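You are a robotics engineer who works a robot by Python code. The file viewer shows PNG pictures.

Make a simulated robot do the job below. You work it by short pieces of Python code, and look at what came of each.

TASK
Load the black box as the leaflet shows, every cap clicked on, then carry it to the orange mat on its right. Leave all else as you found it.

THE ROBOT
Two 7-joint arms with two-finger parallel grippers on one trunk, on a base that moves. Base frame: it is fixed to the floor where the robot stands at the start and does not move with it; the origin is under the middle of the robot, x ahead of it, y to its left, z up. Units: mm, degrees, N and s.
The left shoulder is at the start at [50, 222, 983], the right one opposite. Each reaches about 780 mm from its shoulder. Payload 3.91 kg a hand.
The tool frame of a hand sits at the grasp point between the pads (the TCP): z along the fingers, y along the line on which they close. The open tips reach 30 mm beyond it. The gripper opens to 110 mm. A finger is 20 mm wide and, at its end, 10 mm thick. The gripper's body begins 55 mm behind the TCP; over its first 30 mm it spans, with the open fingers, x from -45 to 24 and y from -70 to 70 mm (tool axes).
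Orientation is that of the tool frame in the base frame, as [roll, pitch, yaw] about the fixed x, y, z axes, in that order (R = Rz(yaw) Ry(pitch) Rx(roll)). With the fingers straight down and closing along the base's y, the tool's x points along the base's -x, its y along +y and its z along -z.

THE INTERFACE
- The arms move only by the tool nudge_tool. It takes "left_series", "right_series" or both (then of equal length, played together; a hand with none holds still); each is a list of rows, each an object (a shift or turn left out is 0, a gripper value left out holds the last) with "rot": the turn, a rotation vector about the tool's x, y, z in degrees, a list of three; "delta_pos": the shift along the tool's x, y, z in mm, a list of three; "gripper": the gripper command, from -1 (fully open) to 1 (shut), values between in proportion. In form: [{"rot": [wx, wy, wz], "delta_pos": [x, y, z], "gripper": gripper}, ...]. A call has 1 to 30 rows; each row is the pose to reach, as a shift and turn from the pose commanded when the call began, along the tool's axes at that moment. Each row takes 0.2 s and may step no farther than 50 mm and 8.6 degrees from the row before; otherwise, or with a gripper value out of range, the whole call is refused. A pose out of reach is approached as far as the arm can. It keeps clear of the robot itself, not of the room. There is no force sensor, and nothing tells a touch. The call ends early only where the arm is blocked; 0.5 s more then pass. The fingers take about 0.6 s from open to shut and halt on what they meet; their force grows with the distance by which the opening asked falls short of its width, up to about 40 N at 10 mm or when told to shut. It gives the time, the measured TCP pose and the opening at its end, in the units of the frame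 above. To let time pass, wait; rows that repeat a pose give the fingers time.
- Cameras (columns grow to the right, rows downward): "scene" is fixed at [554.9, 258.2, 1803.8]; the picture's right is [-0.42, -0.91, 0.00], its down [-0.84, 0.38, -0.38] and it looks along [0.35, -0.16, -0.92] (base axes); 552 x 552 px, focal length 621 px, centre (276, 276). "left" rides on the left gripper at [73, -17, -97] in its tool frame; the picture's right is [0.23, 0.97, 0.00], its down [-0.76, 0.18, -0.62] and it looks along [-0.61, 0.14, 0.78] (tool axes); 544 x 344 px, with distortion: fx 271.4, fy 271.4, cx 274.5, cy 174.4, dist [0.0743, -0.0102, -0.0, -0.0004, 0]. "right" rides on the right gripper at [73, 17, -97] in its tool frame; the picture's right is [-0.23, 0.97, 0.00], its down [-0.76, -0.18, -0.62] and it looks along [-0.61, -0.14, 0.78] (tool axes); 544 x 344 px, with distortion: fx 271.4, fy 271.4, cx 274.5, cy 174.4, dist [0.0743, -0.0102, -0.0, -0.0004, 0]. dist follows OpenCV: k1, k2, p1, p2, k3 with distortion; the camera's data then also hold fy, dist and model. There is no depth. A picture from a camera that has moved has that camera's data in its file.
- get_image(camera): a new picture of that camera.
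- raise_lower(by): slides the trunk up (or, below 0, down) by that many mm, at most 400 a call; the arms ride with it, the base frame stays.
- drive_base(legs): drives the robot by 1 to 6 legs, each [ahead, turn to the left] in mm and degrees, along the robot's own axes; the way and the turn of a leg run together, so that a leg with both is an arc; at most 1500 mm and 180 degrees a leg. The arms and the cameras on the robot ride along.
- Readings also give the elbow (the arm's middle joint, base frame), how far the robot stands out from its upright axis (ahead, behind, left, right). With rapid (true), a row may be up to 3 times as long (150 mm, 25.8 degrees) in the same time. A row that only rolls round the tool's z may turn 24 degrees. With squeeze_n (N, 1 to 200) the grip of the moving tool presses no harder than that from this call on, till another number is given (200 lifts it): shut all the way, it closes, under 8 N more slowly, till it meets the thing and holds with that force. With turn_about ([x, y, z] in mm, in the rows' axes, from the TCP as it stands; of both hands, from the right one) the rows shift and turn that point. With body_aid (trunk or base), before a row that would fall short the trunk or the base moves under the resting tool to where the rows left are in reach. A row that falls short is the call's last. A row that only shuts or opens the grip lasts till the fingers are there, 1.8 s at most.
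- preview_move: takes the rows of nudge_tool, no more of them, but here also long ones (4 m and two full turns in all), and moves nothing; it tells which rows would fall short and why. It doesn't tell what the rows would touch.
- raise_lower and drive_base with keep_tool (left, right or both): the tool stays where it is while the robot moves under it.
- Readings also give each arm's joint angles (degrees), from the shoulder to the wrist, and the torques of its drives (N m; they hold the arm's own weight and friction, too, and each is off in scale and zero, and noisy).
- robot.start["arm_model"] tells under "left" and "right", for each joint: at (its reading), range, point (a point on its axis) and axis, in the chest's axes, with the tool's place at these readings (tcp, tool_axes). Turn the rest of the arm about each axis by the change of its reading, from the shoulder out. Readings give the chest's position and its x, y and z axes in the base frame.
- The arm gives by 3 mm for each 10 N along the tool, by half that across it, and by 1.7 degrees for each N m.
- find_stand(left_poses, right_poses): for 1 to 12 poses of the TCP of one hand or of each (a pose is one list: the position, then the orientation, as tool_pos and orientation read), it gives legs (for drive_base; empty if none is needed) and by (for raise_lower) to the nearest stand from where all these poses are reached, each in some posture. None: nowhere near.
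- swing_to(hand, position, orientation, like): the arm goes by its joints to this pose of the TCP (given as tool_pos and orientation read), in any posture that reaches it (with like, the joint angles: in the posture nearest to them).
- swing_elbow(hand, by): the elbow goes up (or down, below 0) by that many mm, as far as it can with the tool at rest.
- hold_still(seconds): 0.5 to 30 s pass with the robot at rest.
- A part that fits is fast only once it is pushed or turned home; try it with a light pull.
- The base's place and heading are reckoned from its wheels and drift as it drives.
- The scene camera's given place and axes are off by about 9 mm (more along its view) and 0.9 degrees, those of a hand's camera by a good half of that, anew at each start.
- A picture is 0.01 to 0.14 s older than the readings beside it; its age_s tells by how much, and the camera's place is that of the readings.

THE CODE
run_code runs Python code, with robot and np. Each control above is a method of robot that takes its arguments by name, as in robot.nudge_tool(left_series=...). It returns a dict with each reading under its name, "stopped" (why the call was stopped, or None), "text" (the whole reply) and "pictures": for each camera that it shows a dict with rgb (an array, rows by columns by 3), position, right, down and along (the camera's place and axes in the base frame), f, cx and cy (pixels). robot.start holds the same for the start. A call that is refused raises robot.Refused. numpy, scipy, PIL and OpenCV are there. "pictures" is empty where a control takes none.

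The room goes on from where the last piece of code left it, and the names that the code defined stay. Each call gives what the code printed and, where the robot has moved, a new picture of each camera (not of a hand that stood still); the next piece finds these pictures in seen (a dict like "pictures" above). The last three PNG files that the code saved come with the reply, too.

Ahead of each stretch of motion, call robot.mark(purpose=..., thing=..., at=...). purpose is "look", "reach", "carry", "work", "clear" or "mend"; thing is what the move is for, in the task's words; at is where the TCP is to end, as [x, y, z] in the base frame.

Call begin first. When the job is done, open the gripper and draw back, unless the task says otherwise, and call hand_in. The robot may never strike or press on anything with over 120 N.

Request:
begin()

```text
The code runs in /workdir/runs/start0.
time: 0.0
left_tool_pos: [384.5, 121.9, 957.1]
left_orientation: [-179.9, -0.1, -179.9]
left_width: 110.1
left_joint angles: [102.6, 34.8, -73.2, 105.4, -72.7, 109.8, -104.7]
left_joint torques: [11.33, 0.0, 5.56, -1.17, 0.02, 0.05, 0.08]
left_elbow: [297.5, 376.4, 1044.8]
right_tool_pos: [519.3, -224.4, 995.8]
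right_orientation: [-180.0, 0.1, 179.9]
right_width: 109.9
right_joint angles: [106.6, 32.5, -77.3, 66.9, -84.9, 115.2, -142.8]
right_joint torques: [14.33, -1.85, 6.5, 0.49, -0.02, 0.0, -0.05]
right_elbow: [298.3, -364.5, 1060.0]
trunk travel left (down, up): [-225.0, 257.0]
robot x, y, heading: [1.0, -0.1, -0.1]
stands out: [567.0, 293.0, 441.0, 433.0]
chest position: [-0.4, 0.5, 981.8]
chest axes: [[1.0, 0.0, 0.0], [0.0, 1.0, 0.0], [0.0, 0.0, 1.0]]
at 0 s; pictures: scene, right, left
```

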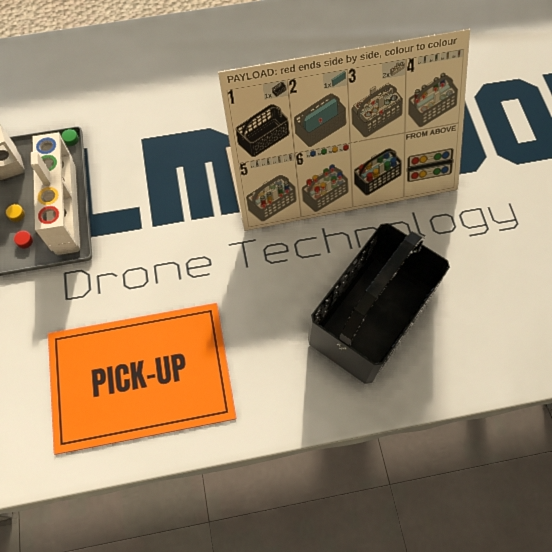

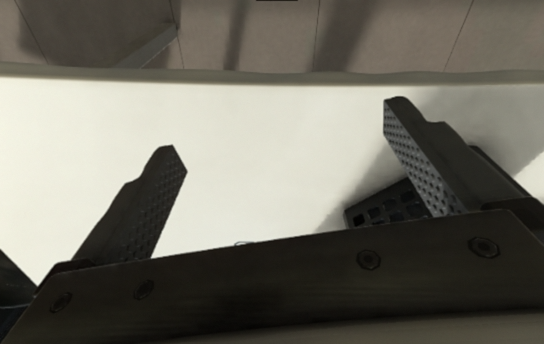

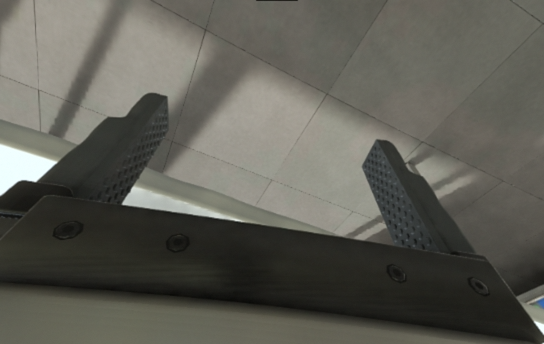

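```python
from PIL import Image
import cv2
s=robot.start
print(s.keys())
print(s['text'])
for k,p in s['pictures'].items():
    print(k,{a:(b if a!='rgb' else b.shape) for a,b in p.items()})
im=s['pictures']['scene']['rgb']
Image.fromarray(im[20:240,210:480]).resize((1620,1320),Image.LANCZOS).save('leaf.png')
Image.fromarray(im).resize((1380,1380),Image.LANCZOS).save('scene.png')
print(s['arm_model'])
```

```text
dict_keys(['stopped', 'text', 'time', 'left_tool_pos', 'left_orientation', 'left_width', 'left_joint angles', 'left_joint torques', 'left_elbow', 'right_tool_pos', 'right_orientation', 'right_width', 'right_joint angles', 'right_joint torques', 'right_elbow', 'trunk travel left (down, up)', 'robot x, y, heading', 'stands out', 'chest position', 'chest axes', 'pictures', 'arm_model'])
time: 0.0
left_tool_pos: [384.5, 121.9, 957.1]
left_orientation: [-179.9, -0.1, -179.9]
left_width: 110.1
left_joint angles: [102.6, 34.8, -73.2, 105.4, -72.7, 109.8, -104.7]
left_joint torques: [11.33, 0.0, 5.56, -1.17, 0.02, 0.05, 0.08]
left_elbow: [297.5, 376.4, 1044.8]
right_tool_pos: [519.3, -224.4, 995.8]
right_orientation: [-180.0, 0.1, 179.9]
right_width: 109.9
right_joint angles: [106.6, 32.5, -77.3, 66.9, -84.9, 115.2, -142.8]
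right_joint torques: [14.33, -1.85, 6.5, 0.49, -0.02, 0.0, -0.05]
right_elbow: [298.3, -364.5, 1060.0]
trunk travel left (down, up): [-225.0, 257.0]
robot x, y, heading: [1.0, -0.1, -0.1]
stands out: [567.0, 293.0, 441.0, 433.0]
chest position: [-0.4, 0.5, 981.8]
chest axes: [[1.0, 0.0, 0.0], [0.0, 1.0, 0.0], [0.0, 0.0, 1.0]]
scene {'position': array([ 554.9,  258.2, 1803.8]), 'right': array([-0.4154, -0.9096,  0.    ]), 'down': array([-0.8408,  0.384 , -0.3815]), 'along': array([ 0.347 , -0.1585, -0.9244]), 'f': 621.1, 'cx': 276.0, 'cy': 276.0, 'age_s': 0.115, 'rgb': (552, 552, 3)}
right {'position': array([ 446.2, -206.7, 1092.9]), 'right': array([ 0.2273,  0.9738, -0.    ]), 'down': array([ 0.7612, -0.1777,  0.6238]), 'along': array([ 0.6074, -0.1419, -0.7816]), 'f': 271.4, 'cx': 274.5, 'cy': 174.4, 'fy': 271.4, 'dist': array([ 0.0743, -0.0102, -0.    , -0.0004,  0.    ]), 'model': 'radial', 'age_s': 0.098, 'rgb': (344, 544, 3)}
left {'position': array([ 311.2,  104.9, 1055.6]), 'right': array([-2.278e-01,  9.737e-01, -5.000e-04]), 'down': array([0.7617, 0.1785, 0.6228]), 'along': array([ 0.6066,  0.1416, -0.7823]), 'f': 271.4, 'cx': 274.5, 'cy': 174.4, 'fy': 271.4, 'dist': array([ 0.0743, -0.0102, -0.    , -0.0004,  0.    ]), 'model': 'radial', 'age_s': 0.106, 'rgb': (344, 544, 3)}
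{'left': {'at': [102.63, 34.78, -73.2, 105.39, -72.7, 109.8, -104.75], 'range': [[-66.0, 170.0], [-23.0, 147.0], [-147.0, 147.0], [2.0, 144.0], [-164.0, 164.0], [-115.0, 115.0], [-172.0, 172.0]], 'point': [[50.0, 157.8, 0.0], [50.0, 222.2, 0.0], [121.6, 273.2, 16.0], [297.9, 376.3, 61.5], [338.0, 299.3, 98.3], [385.0, 121.2, 164.8], [385.0, 121.1, 109.8]], 'axis': [[0.0, -1.0, 0.0], [-0.2186, 0.0, 0.9758], [-0.8015, -0.5704, -0.1796], [0.3702, -0.2375, -0.8981], [-0.2401, 0.9095, -0.3394], [0.9669, 0.2552, 0.0], [-0.0002, 0.0006, 1.0]], 'slides': [False, False, False, False, False, False, False], 'tcp': [385.0, 121.1, -25.2], 'tool_axes': [[-1.0, -0.0007, -0.0002], [-0.0007, 1.0, -0.0006], [0.0002, -0.0006, -1.0]]}, 'right': {'at': [106.58, 32.45, -77.34, 66.88, -84.92, 115.16, -142.82], 'range': [[-66.0, 170.0], [-23.0, 147.0], [-147.0, 147.0], [2.0, 144.0], [-164.0, 164.0], [-115.0, 115.0], [-172.0, 172.0]], 'point': [[50.0, -157.8, 0.0], [50.0, -222.2, 0.0], [122.2, -270.1, 21.5], [299.5, -365.5, 78.8], [377.4, -331.4, 119.6], [518.7, -224.4, 202.9], [518.7, -224.4, 147.9]], 'axis': [[0.0, -1.0, 0.0], [0.2853, 0.0, -0.9584], [0.8088, -0.5366, 0.2407], [-0.3911, -0.1849, 0.9016], [0.7215, 0.5466, 0.4251], [-0.6038, 0.7972, -0.0002], [0.0, -0.0002, -1.0]], 'slides': [False, False, False, False, False, False, False], 'tcp': [518.7, -224.4, 12.9], 'tool_axes': [[-1.0, 0.0006, 0.0], [0.0006, 1.0, -0.0002], [0.0, -0.0002, -1.0]]}}
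at 0 s; pictures: leaf.png, scene.png
```

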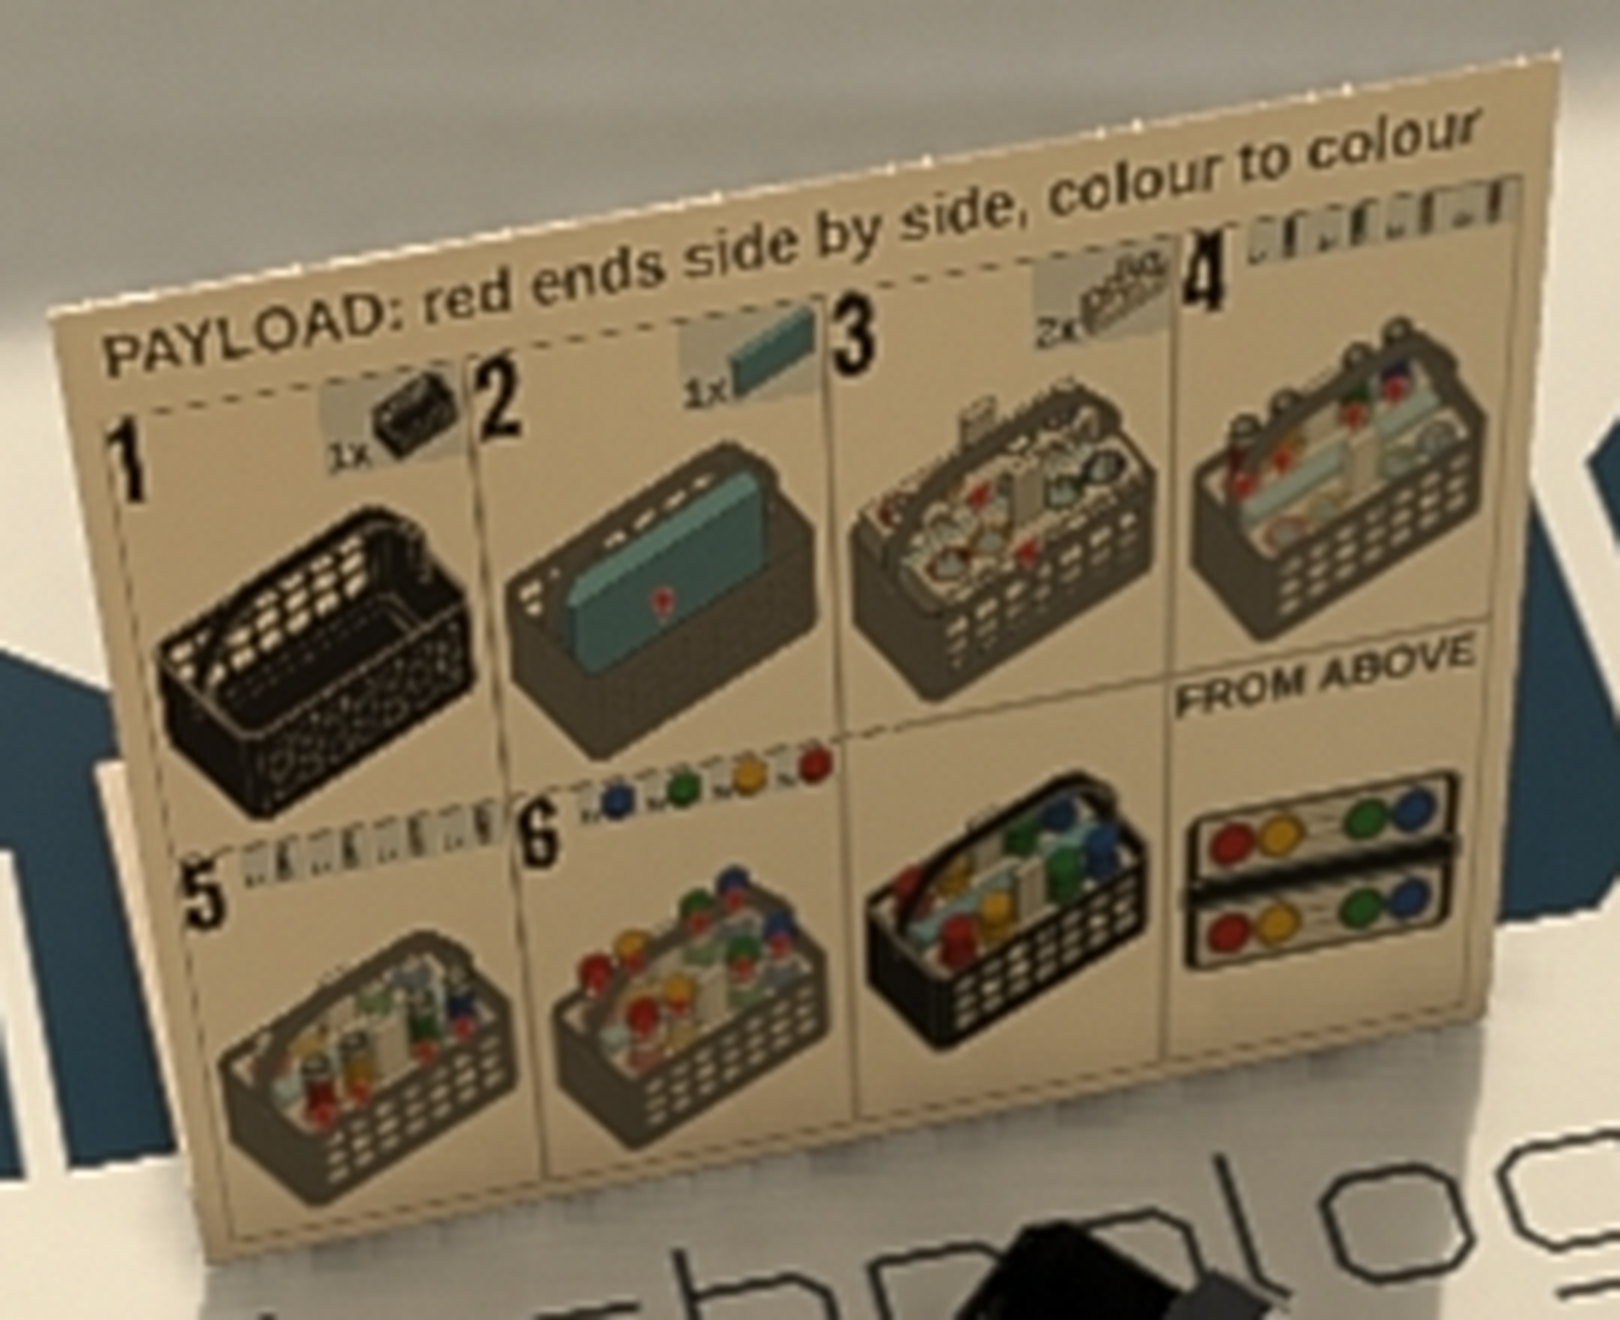

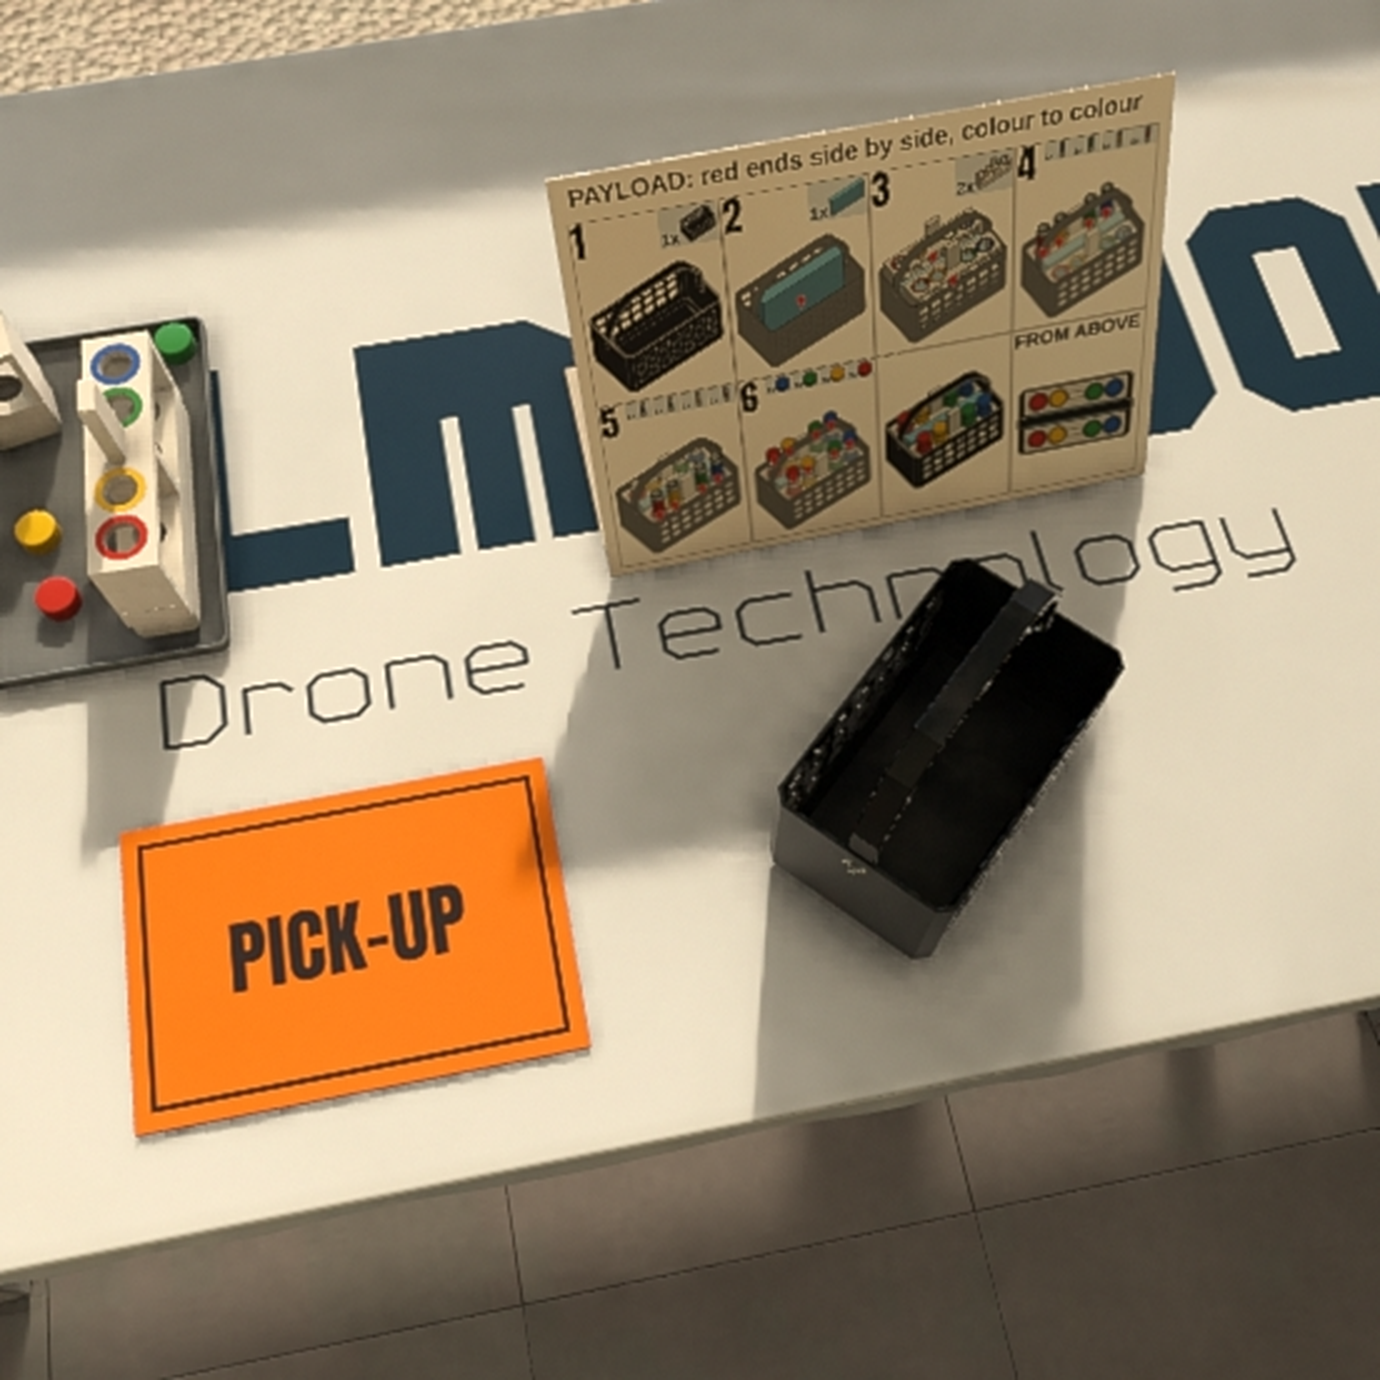

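```python
from scipy.spatial.transform import Rotation as Rot
np.set_printoptions(precision=1,suppress=True,linewidth=150)
def ray(p,u,v):
    if 'dist' in p:
        K=np.array([[p['f'],0,p['cx']],[0,p.get('fy',p['f']),p['cy']],[0,0,1.]])
        x,y=cv2.undistortPoints(np.array([[[u,v]]],float),K,np.array(p['dist'],float))[0,0]
    else:
        x,y=(u-p['cx'])/p['f'],(v-p['cy'])/p['f']
    d=np.array(p['along'])+x*np.array(p['right'])+y*np.array(p['down'])
    return np.array(p['position'],float),d/np.linalg.norm(d)
def onz(p,u,v,z):
    o,d=ray(p,u,v); return o+d*(z-o[2])/d[2]
def proj(p,X):
    X=np.atleast_2d(np.array(X,float))-np.array(p['position'])
    c=np.stack([X@np.array(p['right']),X@np.array(p['down']),X@np.array(p['along'])],1)
    x=c[:,0]/c[:,2];y=c[:,1]/c[:,2]
    if 'dist' in p:
        k1,k2,p1,p2,k3=p['dist'];r2=x*x+y*y;g=1+k1*r2+k2*r2*r2+k3*r2**3
        x,y=x*g+2*p1*x*y+p2*(r2+2*x*x),y*g+p1*(r2+2*y*y)+2*p2*x*y
    return np.stack([p['cx']+p['f']*x,p['cy']+p.get('fy',p['f'])*y],1)
def tri(obs):
    A=np.zeros((3,3));b=np.zeros(3);R=[]
    for p,u,v in obs:
        o,d=ray(p,u,v);M=np.eye(3)-np.outer(d,d);A+=M;b+=M@o;R.append((o,M))
    X=np.linalg.solve(A,b)
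    return X,[round(float(np.linalg.norm(M@(X-o))),1) for o,M in R]
def crop(p,box,k,name,gam=1.0,grid=None):
    im=p['rgb'] if isinstance(p,dict) else p
    x0,y0,x1,y1=box
    c=im[y0:y1,x0:x1].astype(float)/255
    c=(c**gam*255).astype(np.uint8)
    c=cv2.resize(c,None,fx=k,fy=k,interpolation=cv2.INTER_CUBIC)
    if grid:
        for x in range((x0//grid+1)*grid,x1,grid):
            X=int((x-x0+.5)*k);cv2.line(c,(X,0),(X,8),(255,0,255),1);cv2.putText(c,str(x),(X-12,20),0,.4,(255,0,255),1)
        for y in range((y0//grid+1)*grid,y1,grid):
            Y=int((y-y0+.5)*k);cv2.line(c,(0,Y),(8,Y),(255,0,255),1);cv2.putText(c,str(y),(10,Y+4),0,.4,(255,0,255),1)
    Image.fromarray(c).save(name)
S0=s['pictures']['scene'];R0=s['pictures']['right'];L0=s['pictures']['left']
def plane(p,a,b):
    o,d1=ray(p,*a);o,d2=ray(p,*b);n=np.cross(d1,d2);return o,n/np.linalg.norm(n)
o,n=plane(S0,(0,507),(551,398))
for p,pts in ((R0,[(10,77),(150,82),(300,85),(530,85)]),(L0,[(10,147),(130,187),(240,217)])):
    for q in pts:
        o2,d=ray(p,*q);t=(o-o2)@n/(d@n);print(o2+t*d)
crop(S0,(295,210,465,395),8,'box.png',0.45,20)
crop(S0,(0,110,110,290),8,'tray.png',1,20)
crop(R0,(0,0,544,344),3,'r.png',0.7,50)
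```

```text
[ 488.2 -495.3  799.2]
[ 520.9 -360.8  799.5]
[ 558.9 -204.6  800.7]
[612.7  20.3 809.1]
[ 572.8 -167.   759.7]
[604.8 -33.5 764.5]
[644.9 125.3 752.8]
at 0 s; pictures: box.png, tray.png, r.png
```

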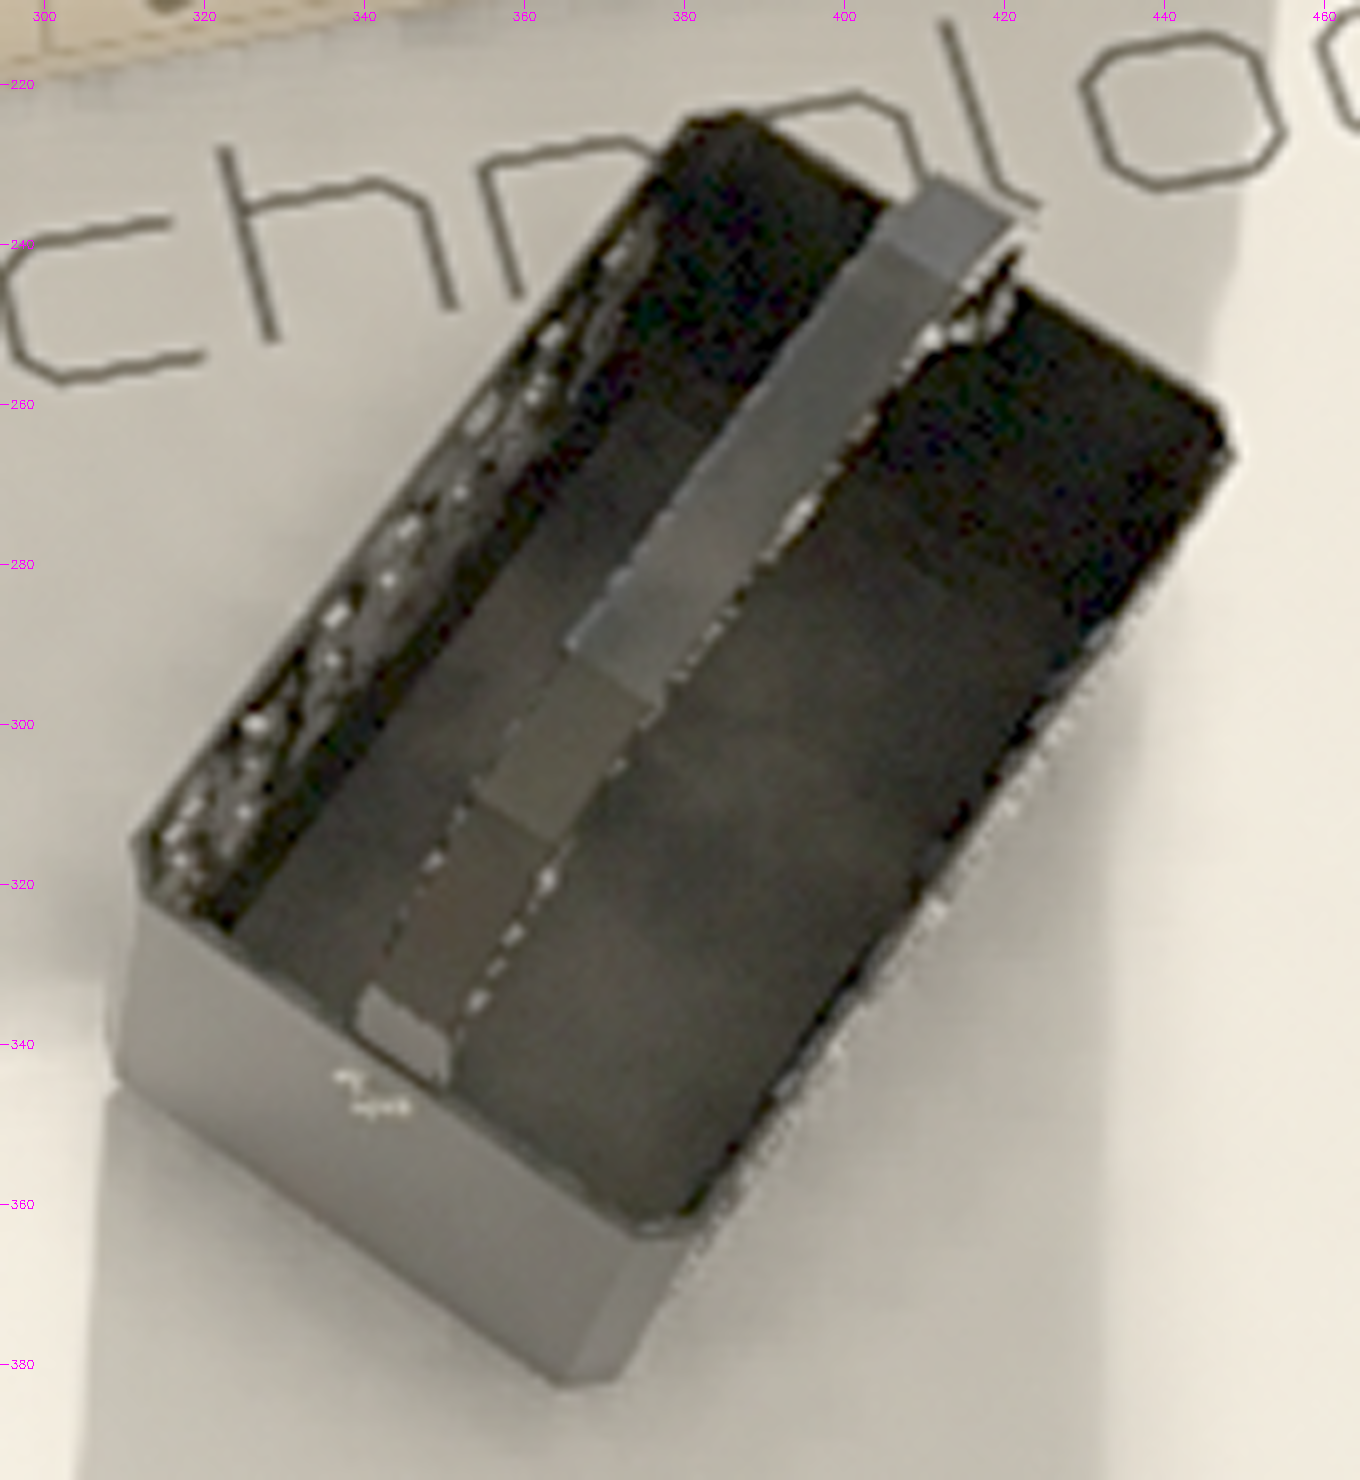

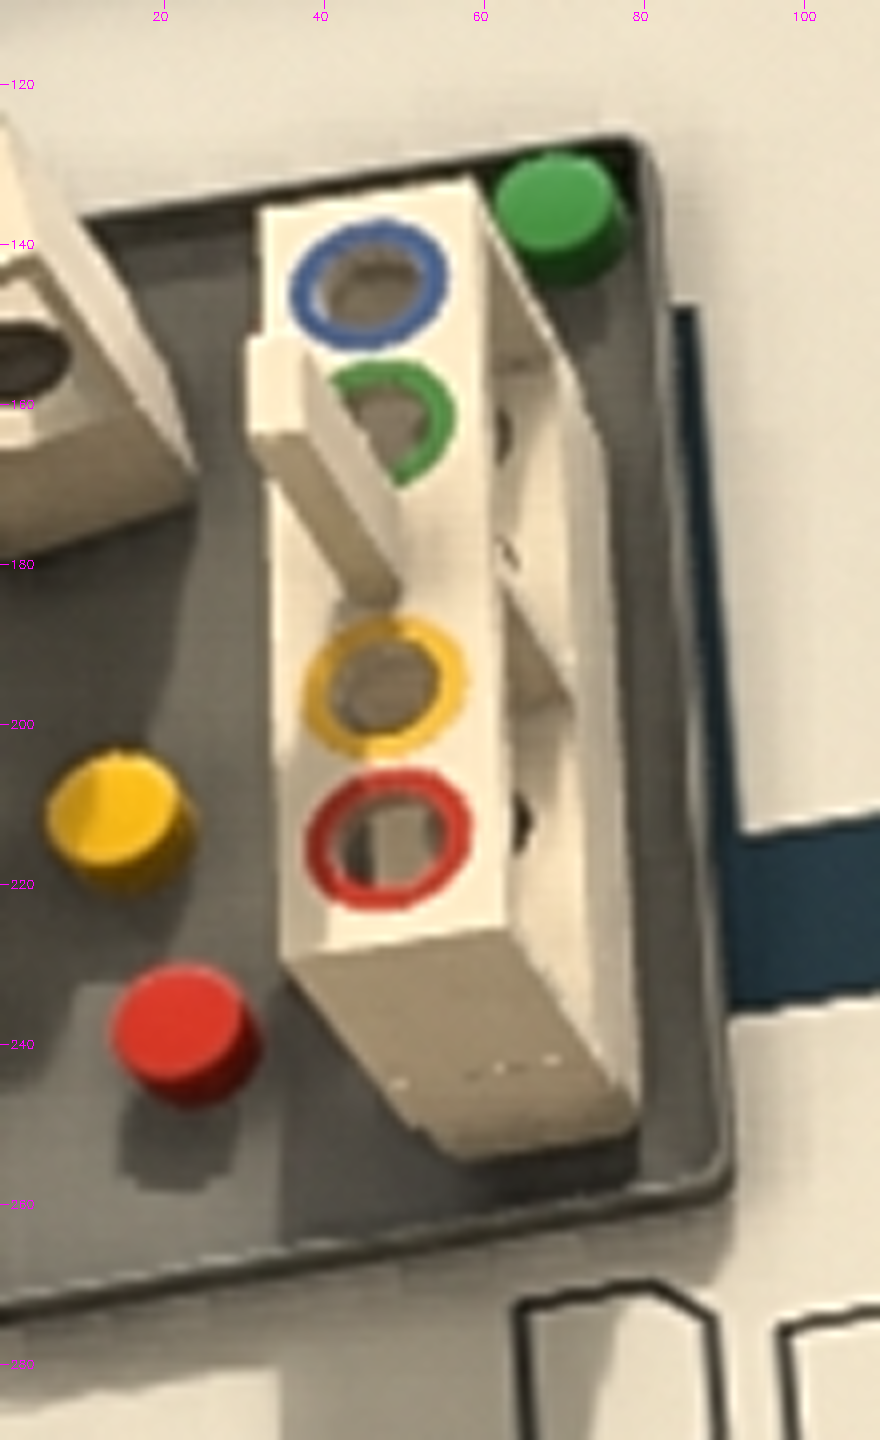

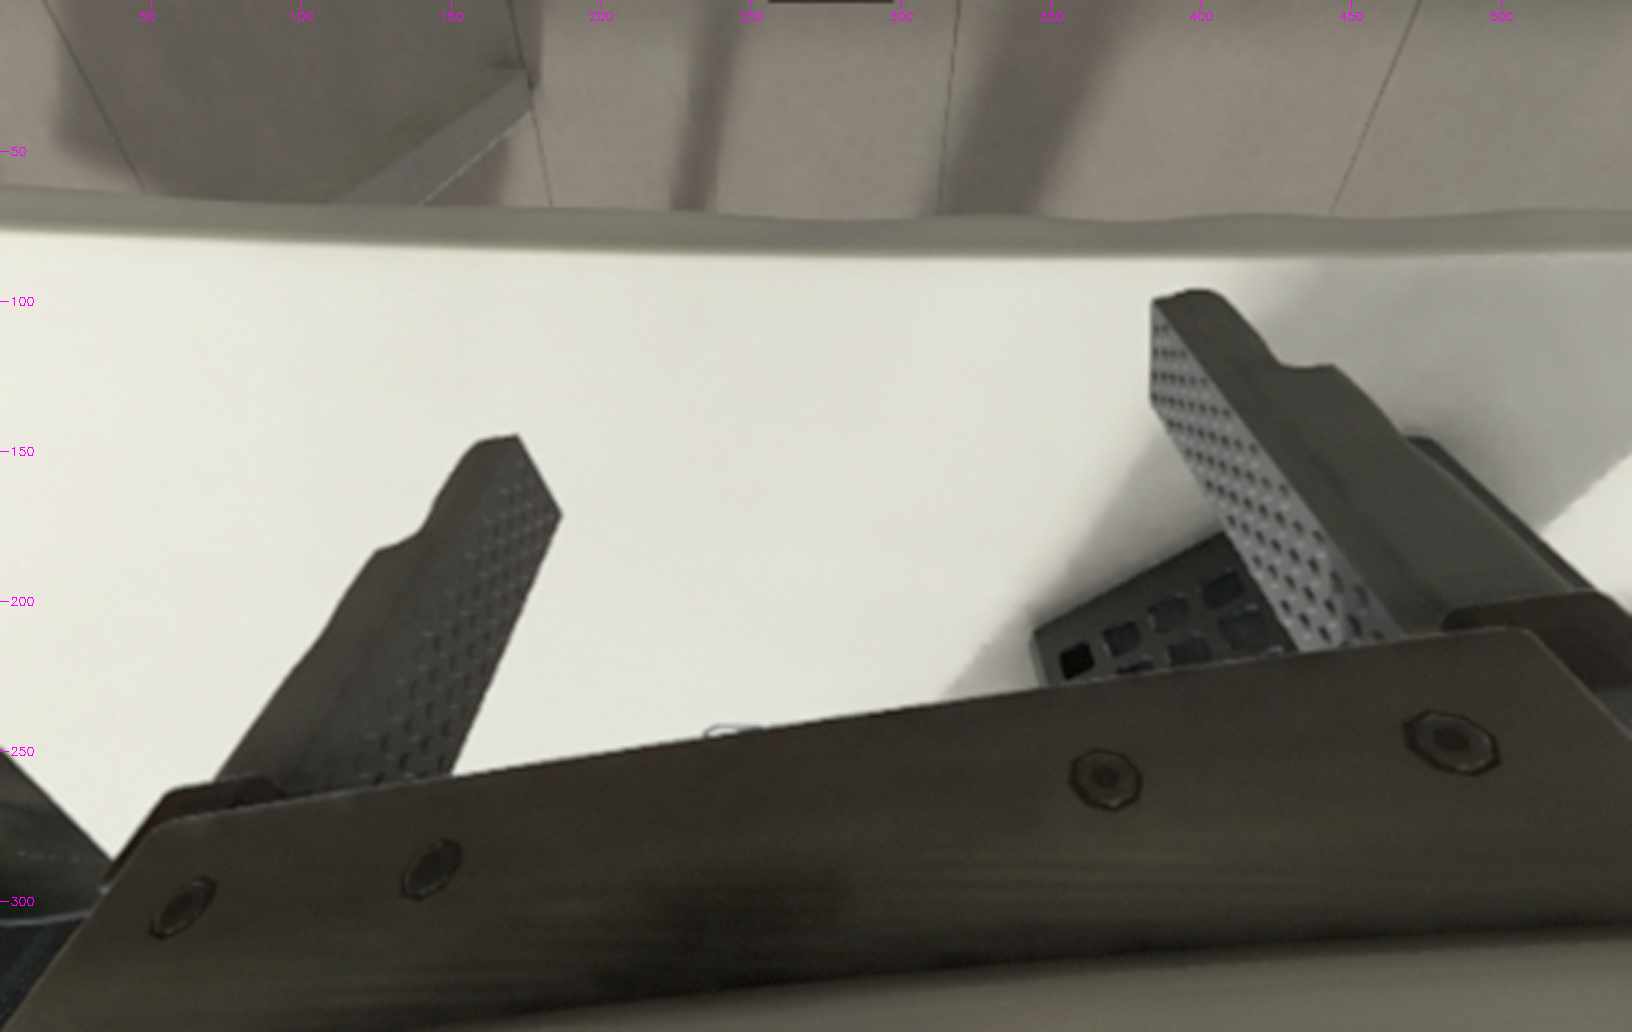

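```python
for z in (770,800):
    print('z',z)
    for nme,q in dict(edgeL=(0,507),edgeR=(551,398),mat1=(48,333),mat2=(216,303),mat3=(236,419),mat4=(55,454),boxbl=(309,344),boxbr=(366,382),leafL=(244,230),leafR=(457,188),trayFR=(90,258),trayBR=(82,130),trayF0=(0,274),backL=(0,40),backR=(270,0),rackfr=(79,250),rackfl=(55,254)).items():
        print(nme,onz(S0,*q,z))
    print('R box corner',onz(R0,344,210,z),onz(R0,408,177,z))
    print('R dark thing',onz(R0,0,250,z),onz(R0,36,286,z))
crop(L0,(0,0,544,344),3,'l.png',0.7,50)
```

```text
z 770
edgeL [767.1 634.9 770. ]
edgeR [ 552.7 -244.4  770. ]
mat1 [1010.   485.2  770. ]
mat2 [940.1 198.9 770. ]
mat3 [738.9 246.4 770. ]
mat4 [808.8 533.4 770. ]
boxbl [804.1  81.9 770. ]
boxbr [704.6  23.4 770. ]
leafL [1051.7   96.6  770. ]
leafR [ 964.8 -309.5  770. ]
trayFR [1116.1  374.5  770. ]
trayBR [1390.1  302.   770. ]
trayF0 [1153.2  532.   770. ]
backL [1683.7  390.6  770. ]
backR [1547.3 -180.5  770. ]
rackfr [1139.8  387.9  770. ]
rackfl [1150.3  430.2  770. ]
R box corner [ 798.8 -168.5  770. ] [747.8 -70.3 770. ]
R dark thing [ 754.7 -788.7  770. ] [ 874.6 -818.7  770. ]
z 800
edgeL [761. 624. 800.]
edgeR [ 552.8 -229.8  800. ]
mat1 [996.8 478.6 800. ]
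mat2 [928.9 200.7 800. ]
mat3 [733.6 246.8 800. ]
mat4 [801.4 525.4 800. ]
boxbl [796.8  87.  800. ]
boxbr [700.3  30.2 800. ]
leafL [1037.3  101.3  800. ]
leafR [ 952.9 -293.1  800. ]
trayFR [1099.8  371.1  800. ]
trayBR [1365.9  300.7  800. ]
trayF0 [1135.9  524.   800. ]
backL [1650.9  386.7  800. ]
backR [1518.5 -167.8  800. ]
rackfr [1122.8  384.1  800. ]
rackfl [1133.   425.2  800. ]
R box corner [ 766. -172.  800.] [719.8 -82.9 800. ]
R dark thing [ 726.1 -734.7  800. ] [ 834.8 -761.9  800. ]
at 0 s; pictures: l.png
```

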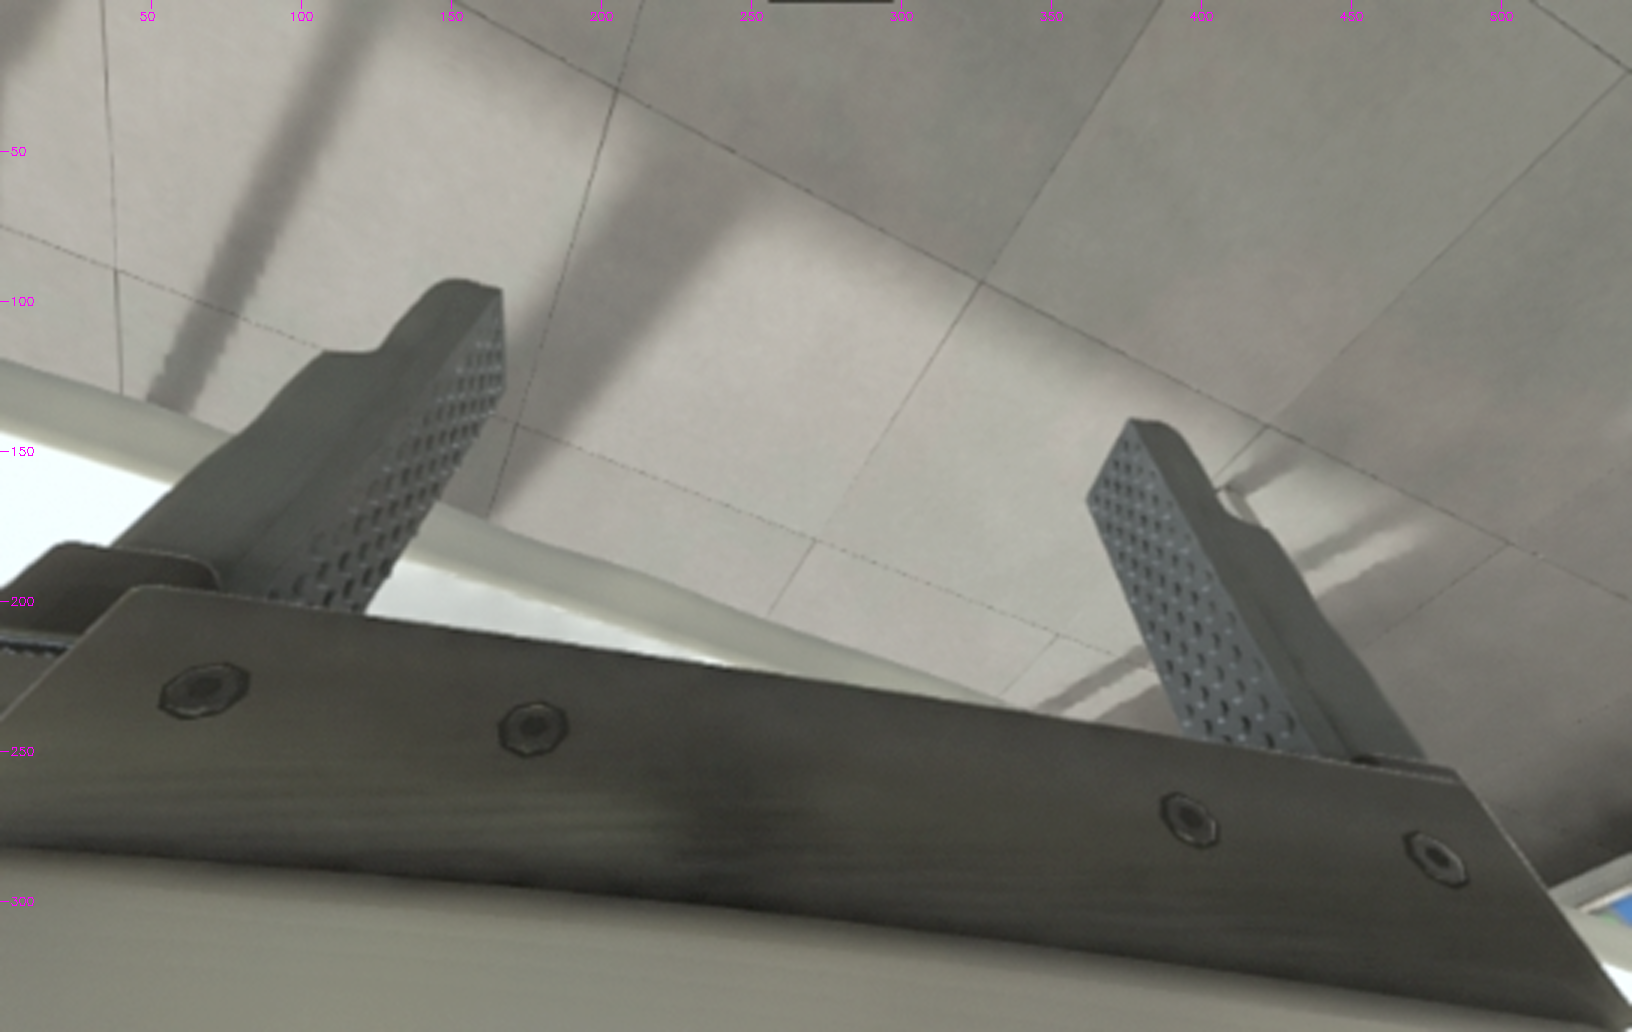

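```python
from scipy.spatial.transform import Slerp
ST={'r':s}
def upd(r):
    ST['r']=r
    return r
def pose(h):
    r=ST['r'];return np.array(r[h+'_tool_pos'],float),Rot.from_euler('xyz',r[h+'_orientation'],degrees=True)
DOWN=Rot.from_matrix(np.diag([-1.,1,-1]))
def ori(yaw=0,pitch=0,roll=0):
    # yaw about z; pitch>0: fingers lean ahead (towards tool -x); roll>0: fingers lean to the left
    return Rot.from_euler('z',yaw,degrees=True)*Rot.from_euler('x',roll,degrees=True)*Rot.from_euler('y',-pitch,degrees=True)*DOWN
def g_of(w): return float(np.clip(1-2*w/110.,-1,1))
def show(r=None):
    r=r or ST['r']
    print('t',r['time'],'stopped',r['stopped'],'base',r['robot x, y, heading'],'chest',r['chest position'])
    for h in('left','right'):
        print(' ',h,r[h+'_tool_pos'],r[h+'_orientation'],'w',r[h+'_width'],'q',r[h+'_joint angles'],'elb',r[h+'_elbow'])
def dense(p0,R0_,wps,blend=25):
    # wps: list of dict(p,R,w,v); returns dense samples with rounded corners
    P=[p0];Q=[R0_];V=[];Wd=[]
    for w in wps:
        P.append(np.array(w.get('p',P[-1]),float));Q.append(w.get('R',Q[-1]));V.append(w.get('v',42));Wd.append(w.get('w',None))
    T=[0]
    for i in range(len(V)):
        d=np.linalg.norm(P[i+1]-P[i]);a=np.degrees((Q[i].inv()*Q[i+1]).magnitude())
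        T.append(T[-1]+max(d/V[i],a/wps[i].get('av',7.5),wps[i].get('n',0),1e-3))
    return np.array(P),Rot.concatenate(Q),np.array(T),Wd
def mkrows(h,wps,n=None,start=None):
    p0,Q0=start or pose(h)
    P,Q,T,Wd=dense(p0,Q0,wps)
    if n is None: n=int(np.ceil(T[-1]-1e-6))
    n=max(n,1)
    sl=Slerp(T,Q);rows=[]
    for k in range(1,n+1):
        t=min(T[-1]*k/n,T[-1])
        p=np.array([np.interp(t,T,P[:,j]) for j in range(3)]);q=sl(t)
        row={'delta_pos':[float(x) for x in Q0.inv().apply(p-p0)],'rot':[float(x) for x in np.degrees((Q0.inv()*q).as_rotvec())]}
        i=min(int(np.searchsorted(T,t-1e-9))-1,len(Wd)-1);i=max(i,0)
        ws=[w for w in Wd[:i+1] if w is not None]
        if ws: row['gripper']=g_of(ws[-1])
        rows.append(row)
    return rows
def plan(left=None,right=None):
    d={h:w for h,w in(('left',left),('right',right)) if w}
    n=max(len(mkrows(h,w)) for h,w in d.items())
    return {h+'_series':mkrows(h,w,n) for h,w in d.items()}
def move(left=None,right=None,quiet=False,**kw):
    a=plan(left,right)
    r=upd(robot.nudge_tool(**a,**kw))
    if not quiet or r['stopped']: show(r)
    if r['stopped']: print(r['text'][:600])
    return r
def prev(left=None,right=None):
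    r=robot.preview_move(**plan(left,right));print(r['text'][:900]);return r
AM=s['arm_model']
def fk(h,q,full=False):
    m=AM[h];R=np.eye(3);t=np.zeros(3);pts=[];axs=[]
    for i in range(7):
        a=np.array(m['axis'][i]);p=np.array(m['point'][i])
        pts.append(R@p+t);axs.append(R@a)
        Ri=Rot.from_rotvec(a/np.linalg.norm(a)*np.radians(q[i]-m['at'][i])).as_matrix()
        t=R@(p-Ri@p)+t;R=R@Ri
    p=R@np.array(m['tcp'])+t;Rt=R@np.array(m['tool_axes']).T
    return (p,Rt,np.array(pts),np.array(axs)) if full else (p,Rt)
print(fk('left',s['left_joint angles']))
prev(left=[dict(p=[440,230,990],R=ori(20,25))],right=[dict(p=[500,-260,1010],R=ori(-45,22))])
```

```text
(array([385. , 121.2, -25.4]), array([[-1., -0., -0.],
       [-0.,  1., -0.],
       [ 0., -0., -1.]]))
every row is in reach
at 0 s; pictures: scene
```

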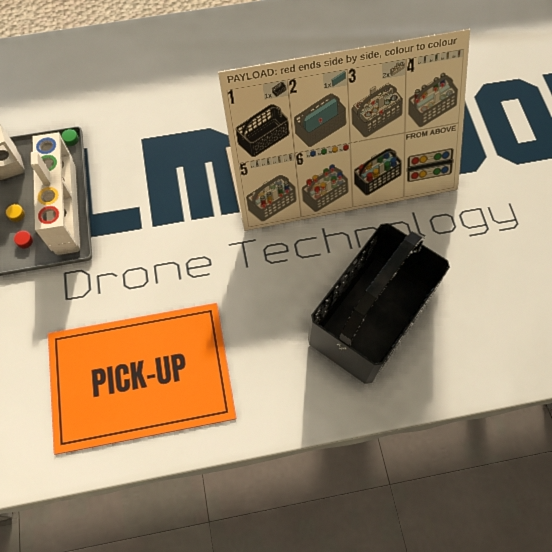

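```python
robot.mark(purpose='look',thing='parts on the table',at=[470,240,1220])
upd(robot.raise_lower(by=200))
r=move(left=[dict(p=[500,250,1230],R=ori(15,30))],right=[dict(p=[530,-270,1230],R=ori(-38,27))])
L1=robot.get_image(camera='left')['pictures']['left'];R1=robot.get_image(camera='right')['pictures']['right']
Image.fromarray(L1['rgb'][::-1,::-1]).resize((1632,1032),Image.LANCZOS).save('l.png')
Image.fromarray(R1['rgb'][::-1,::-1]).resize((1632,1032),Image.LANCZOS).save('r.png')
```

```text
t 4.9 stopped None base [1.0, -0.1, -0.1] chest [1.2, 1.4, 1182.3]
  left [500.1, 249.0, 1230.6] [179.6, 30.0, -165.2] w 110.1 q [118.3, 48.0, -87.0, 97.5, -95.3, 98.3, -118.2] elb [237.2, 431.1, 1283.9]
  right [530.6, -268.9, 1230.9] [-179.9, 27.1, 142.2] w 109.9 q [120.3, 39.6, -93.7, 82.5, -96.0, 103.4, -104.2] elb [257.7, -394.4, 1300.1]
at 5 s; pictures: scene, right, left, l.png, r.png
```

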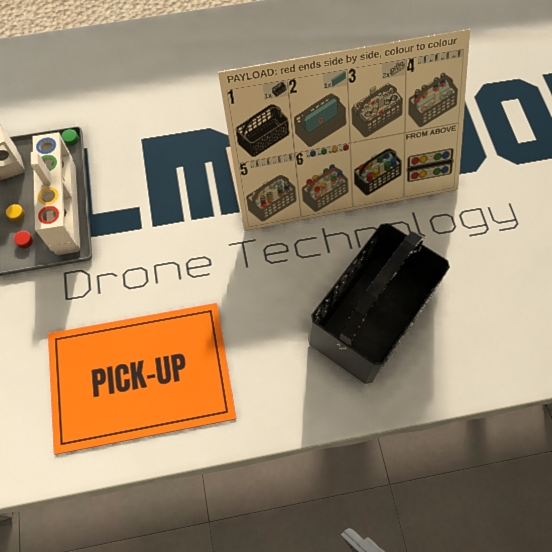

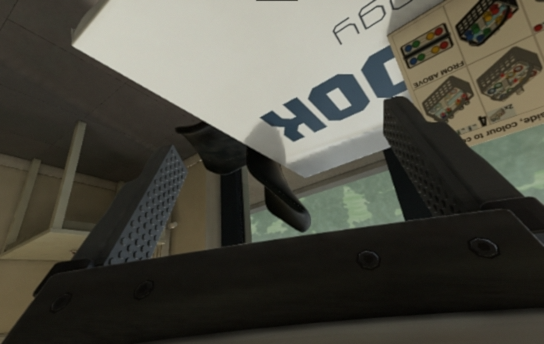

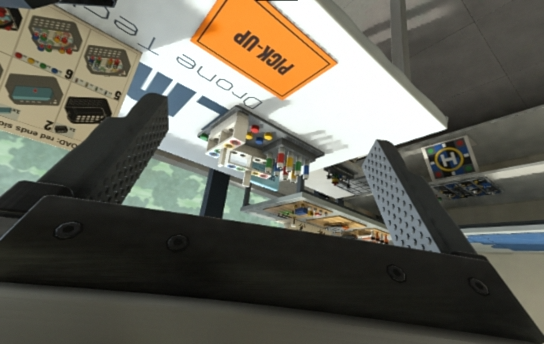

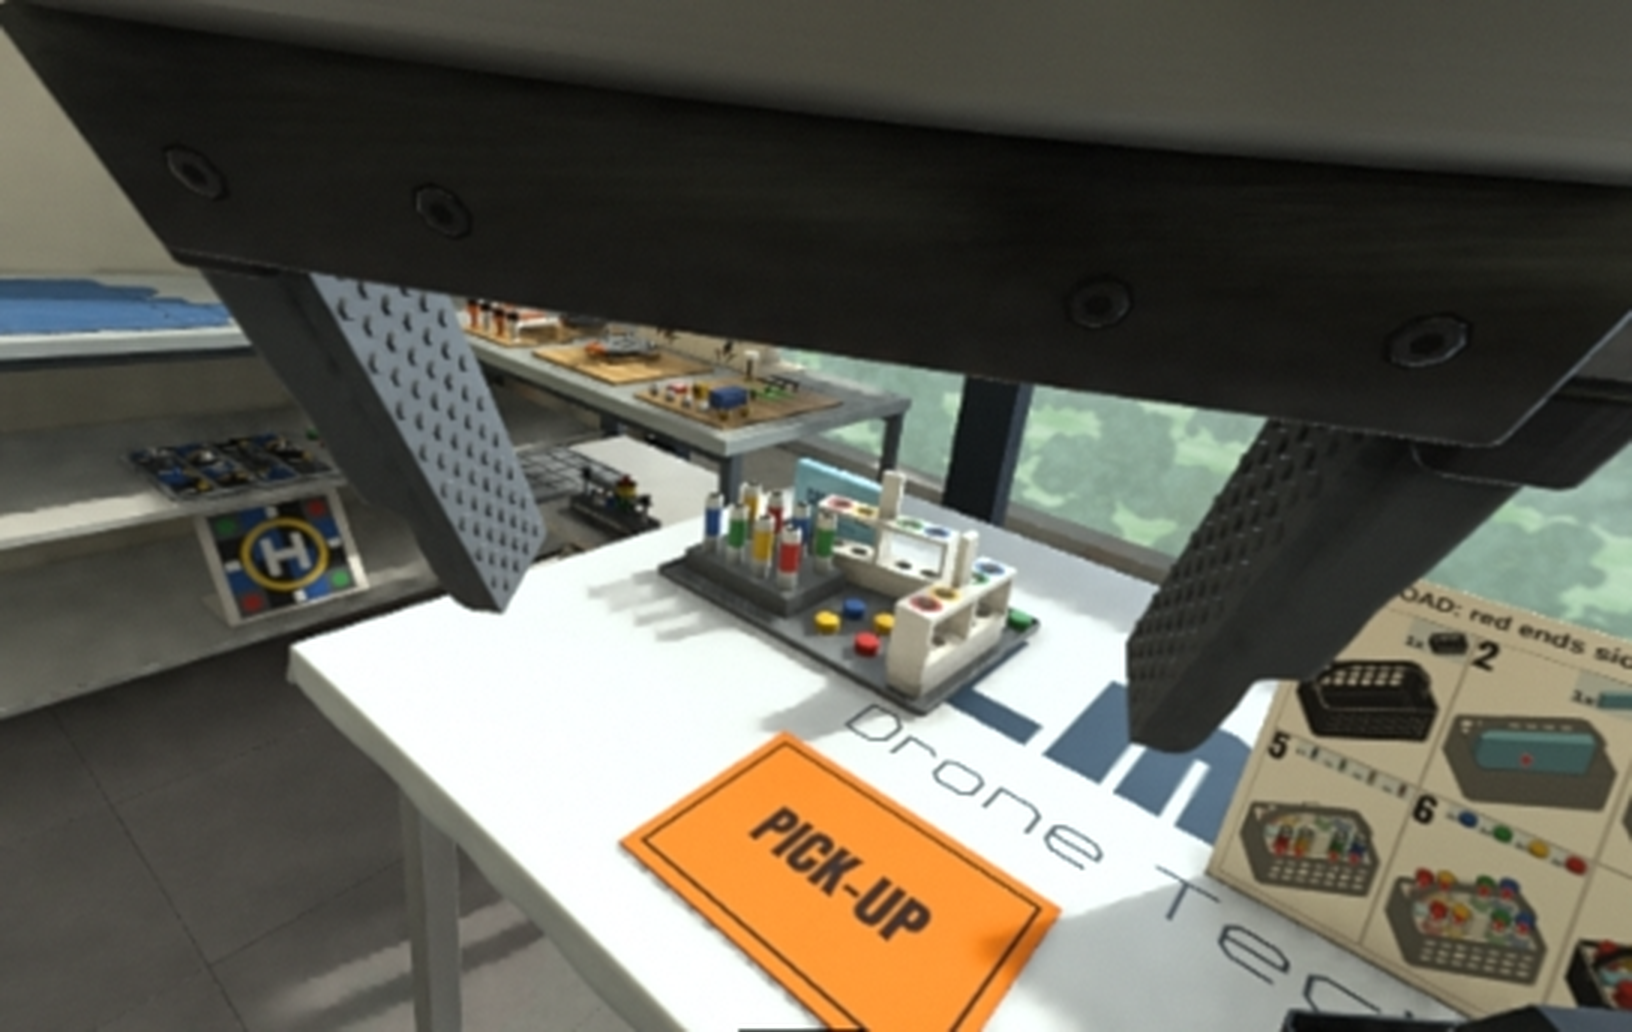

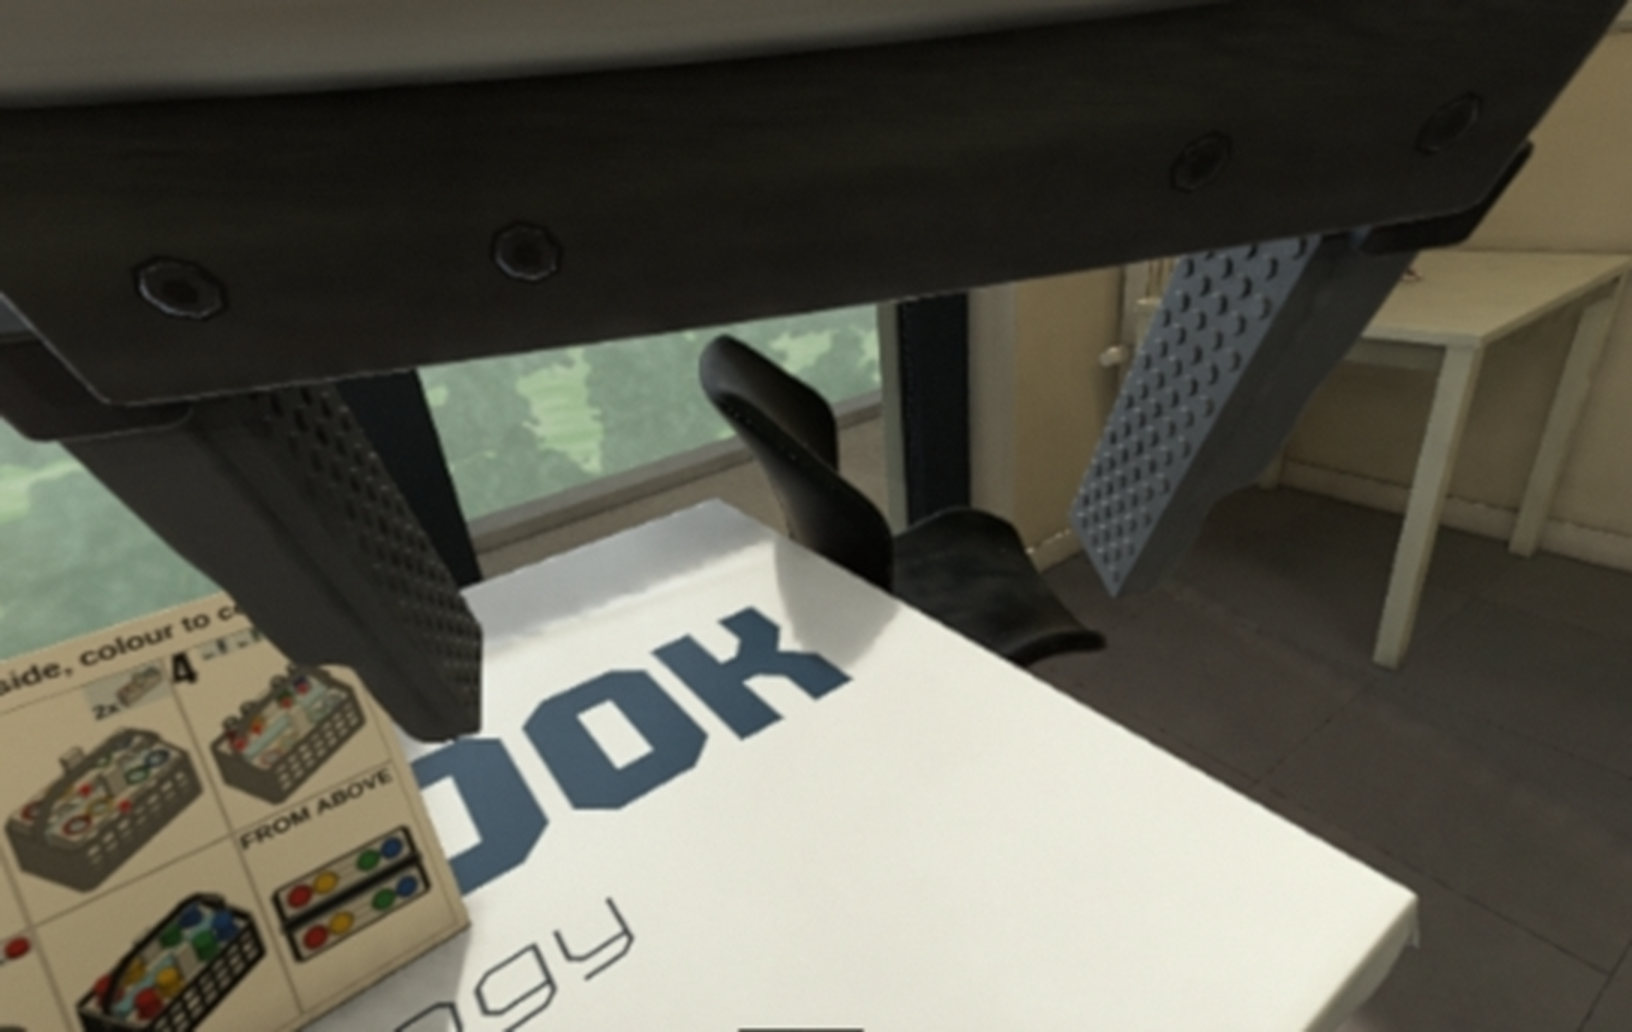

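```python
crop(L1,(185,95,335,205),10,'a.png',1,10)
crop(L1,(180,0,350,110),8,'b.png',1,10)
crop(S0,(40,295,245,462),6,'c.png',1,10)
```

```text
at 5 s; pictures: a.png, b.png, c.png
```

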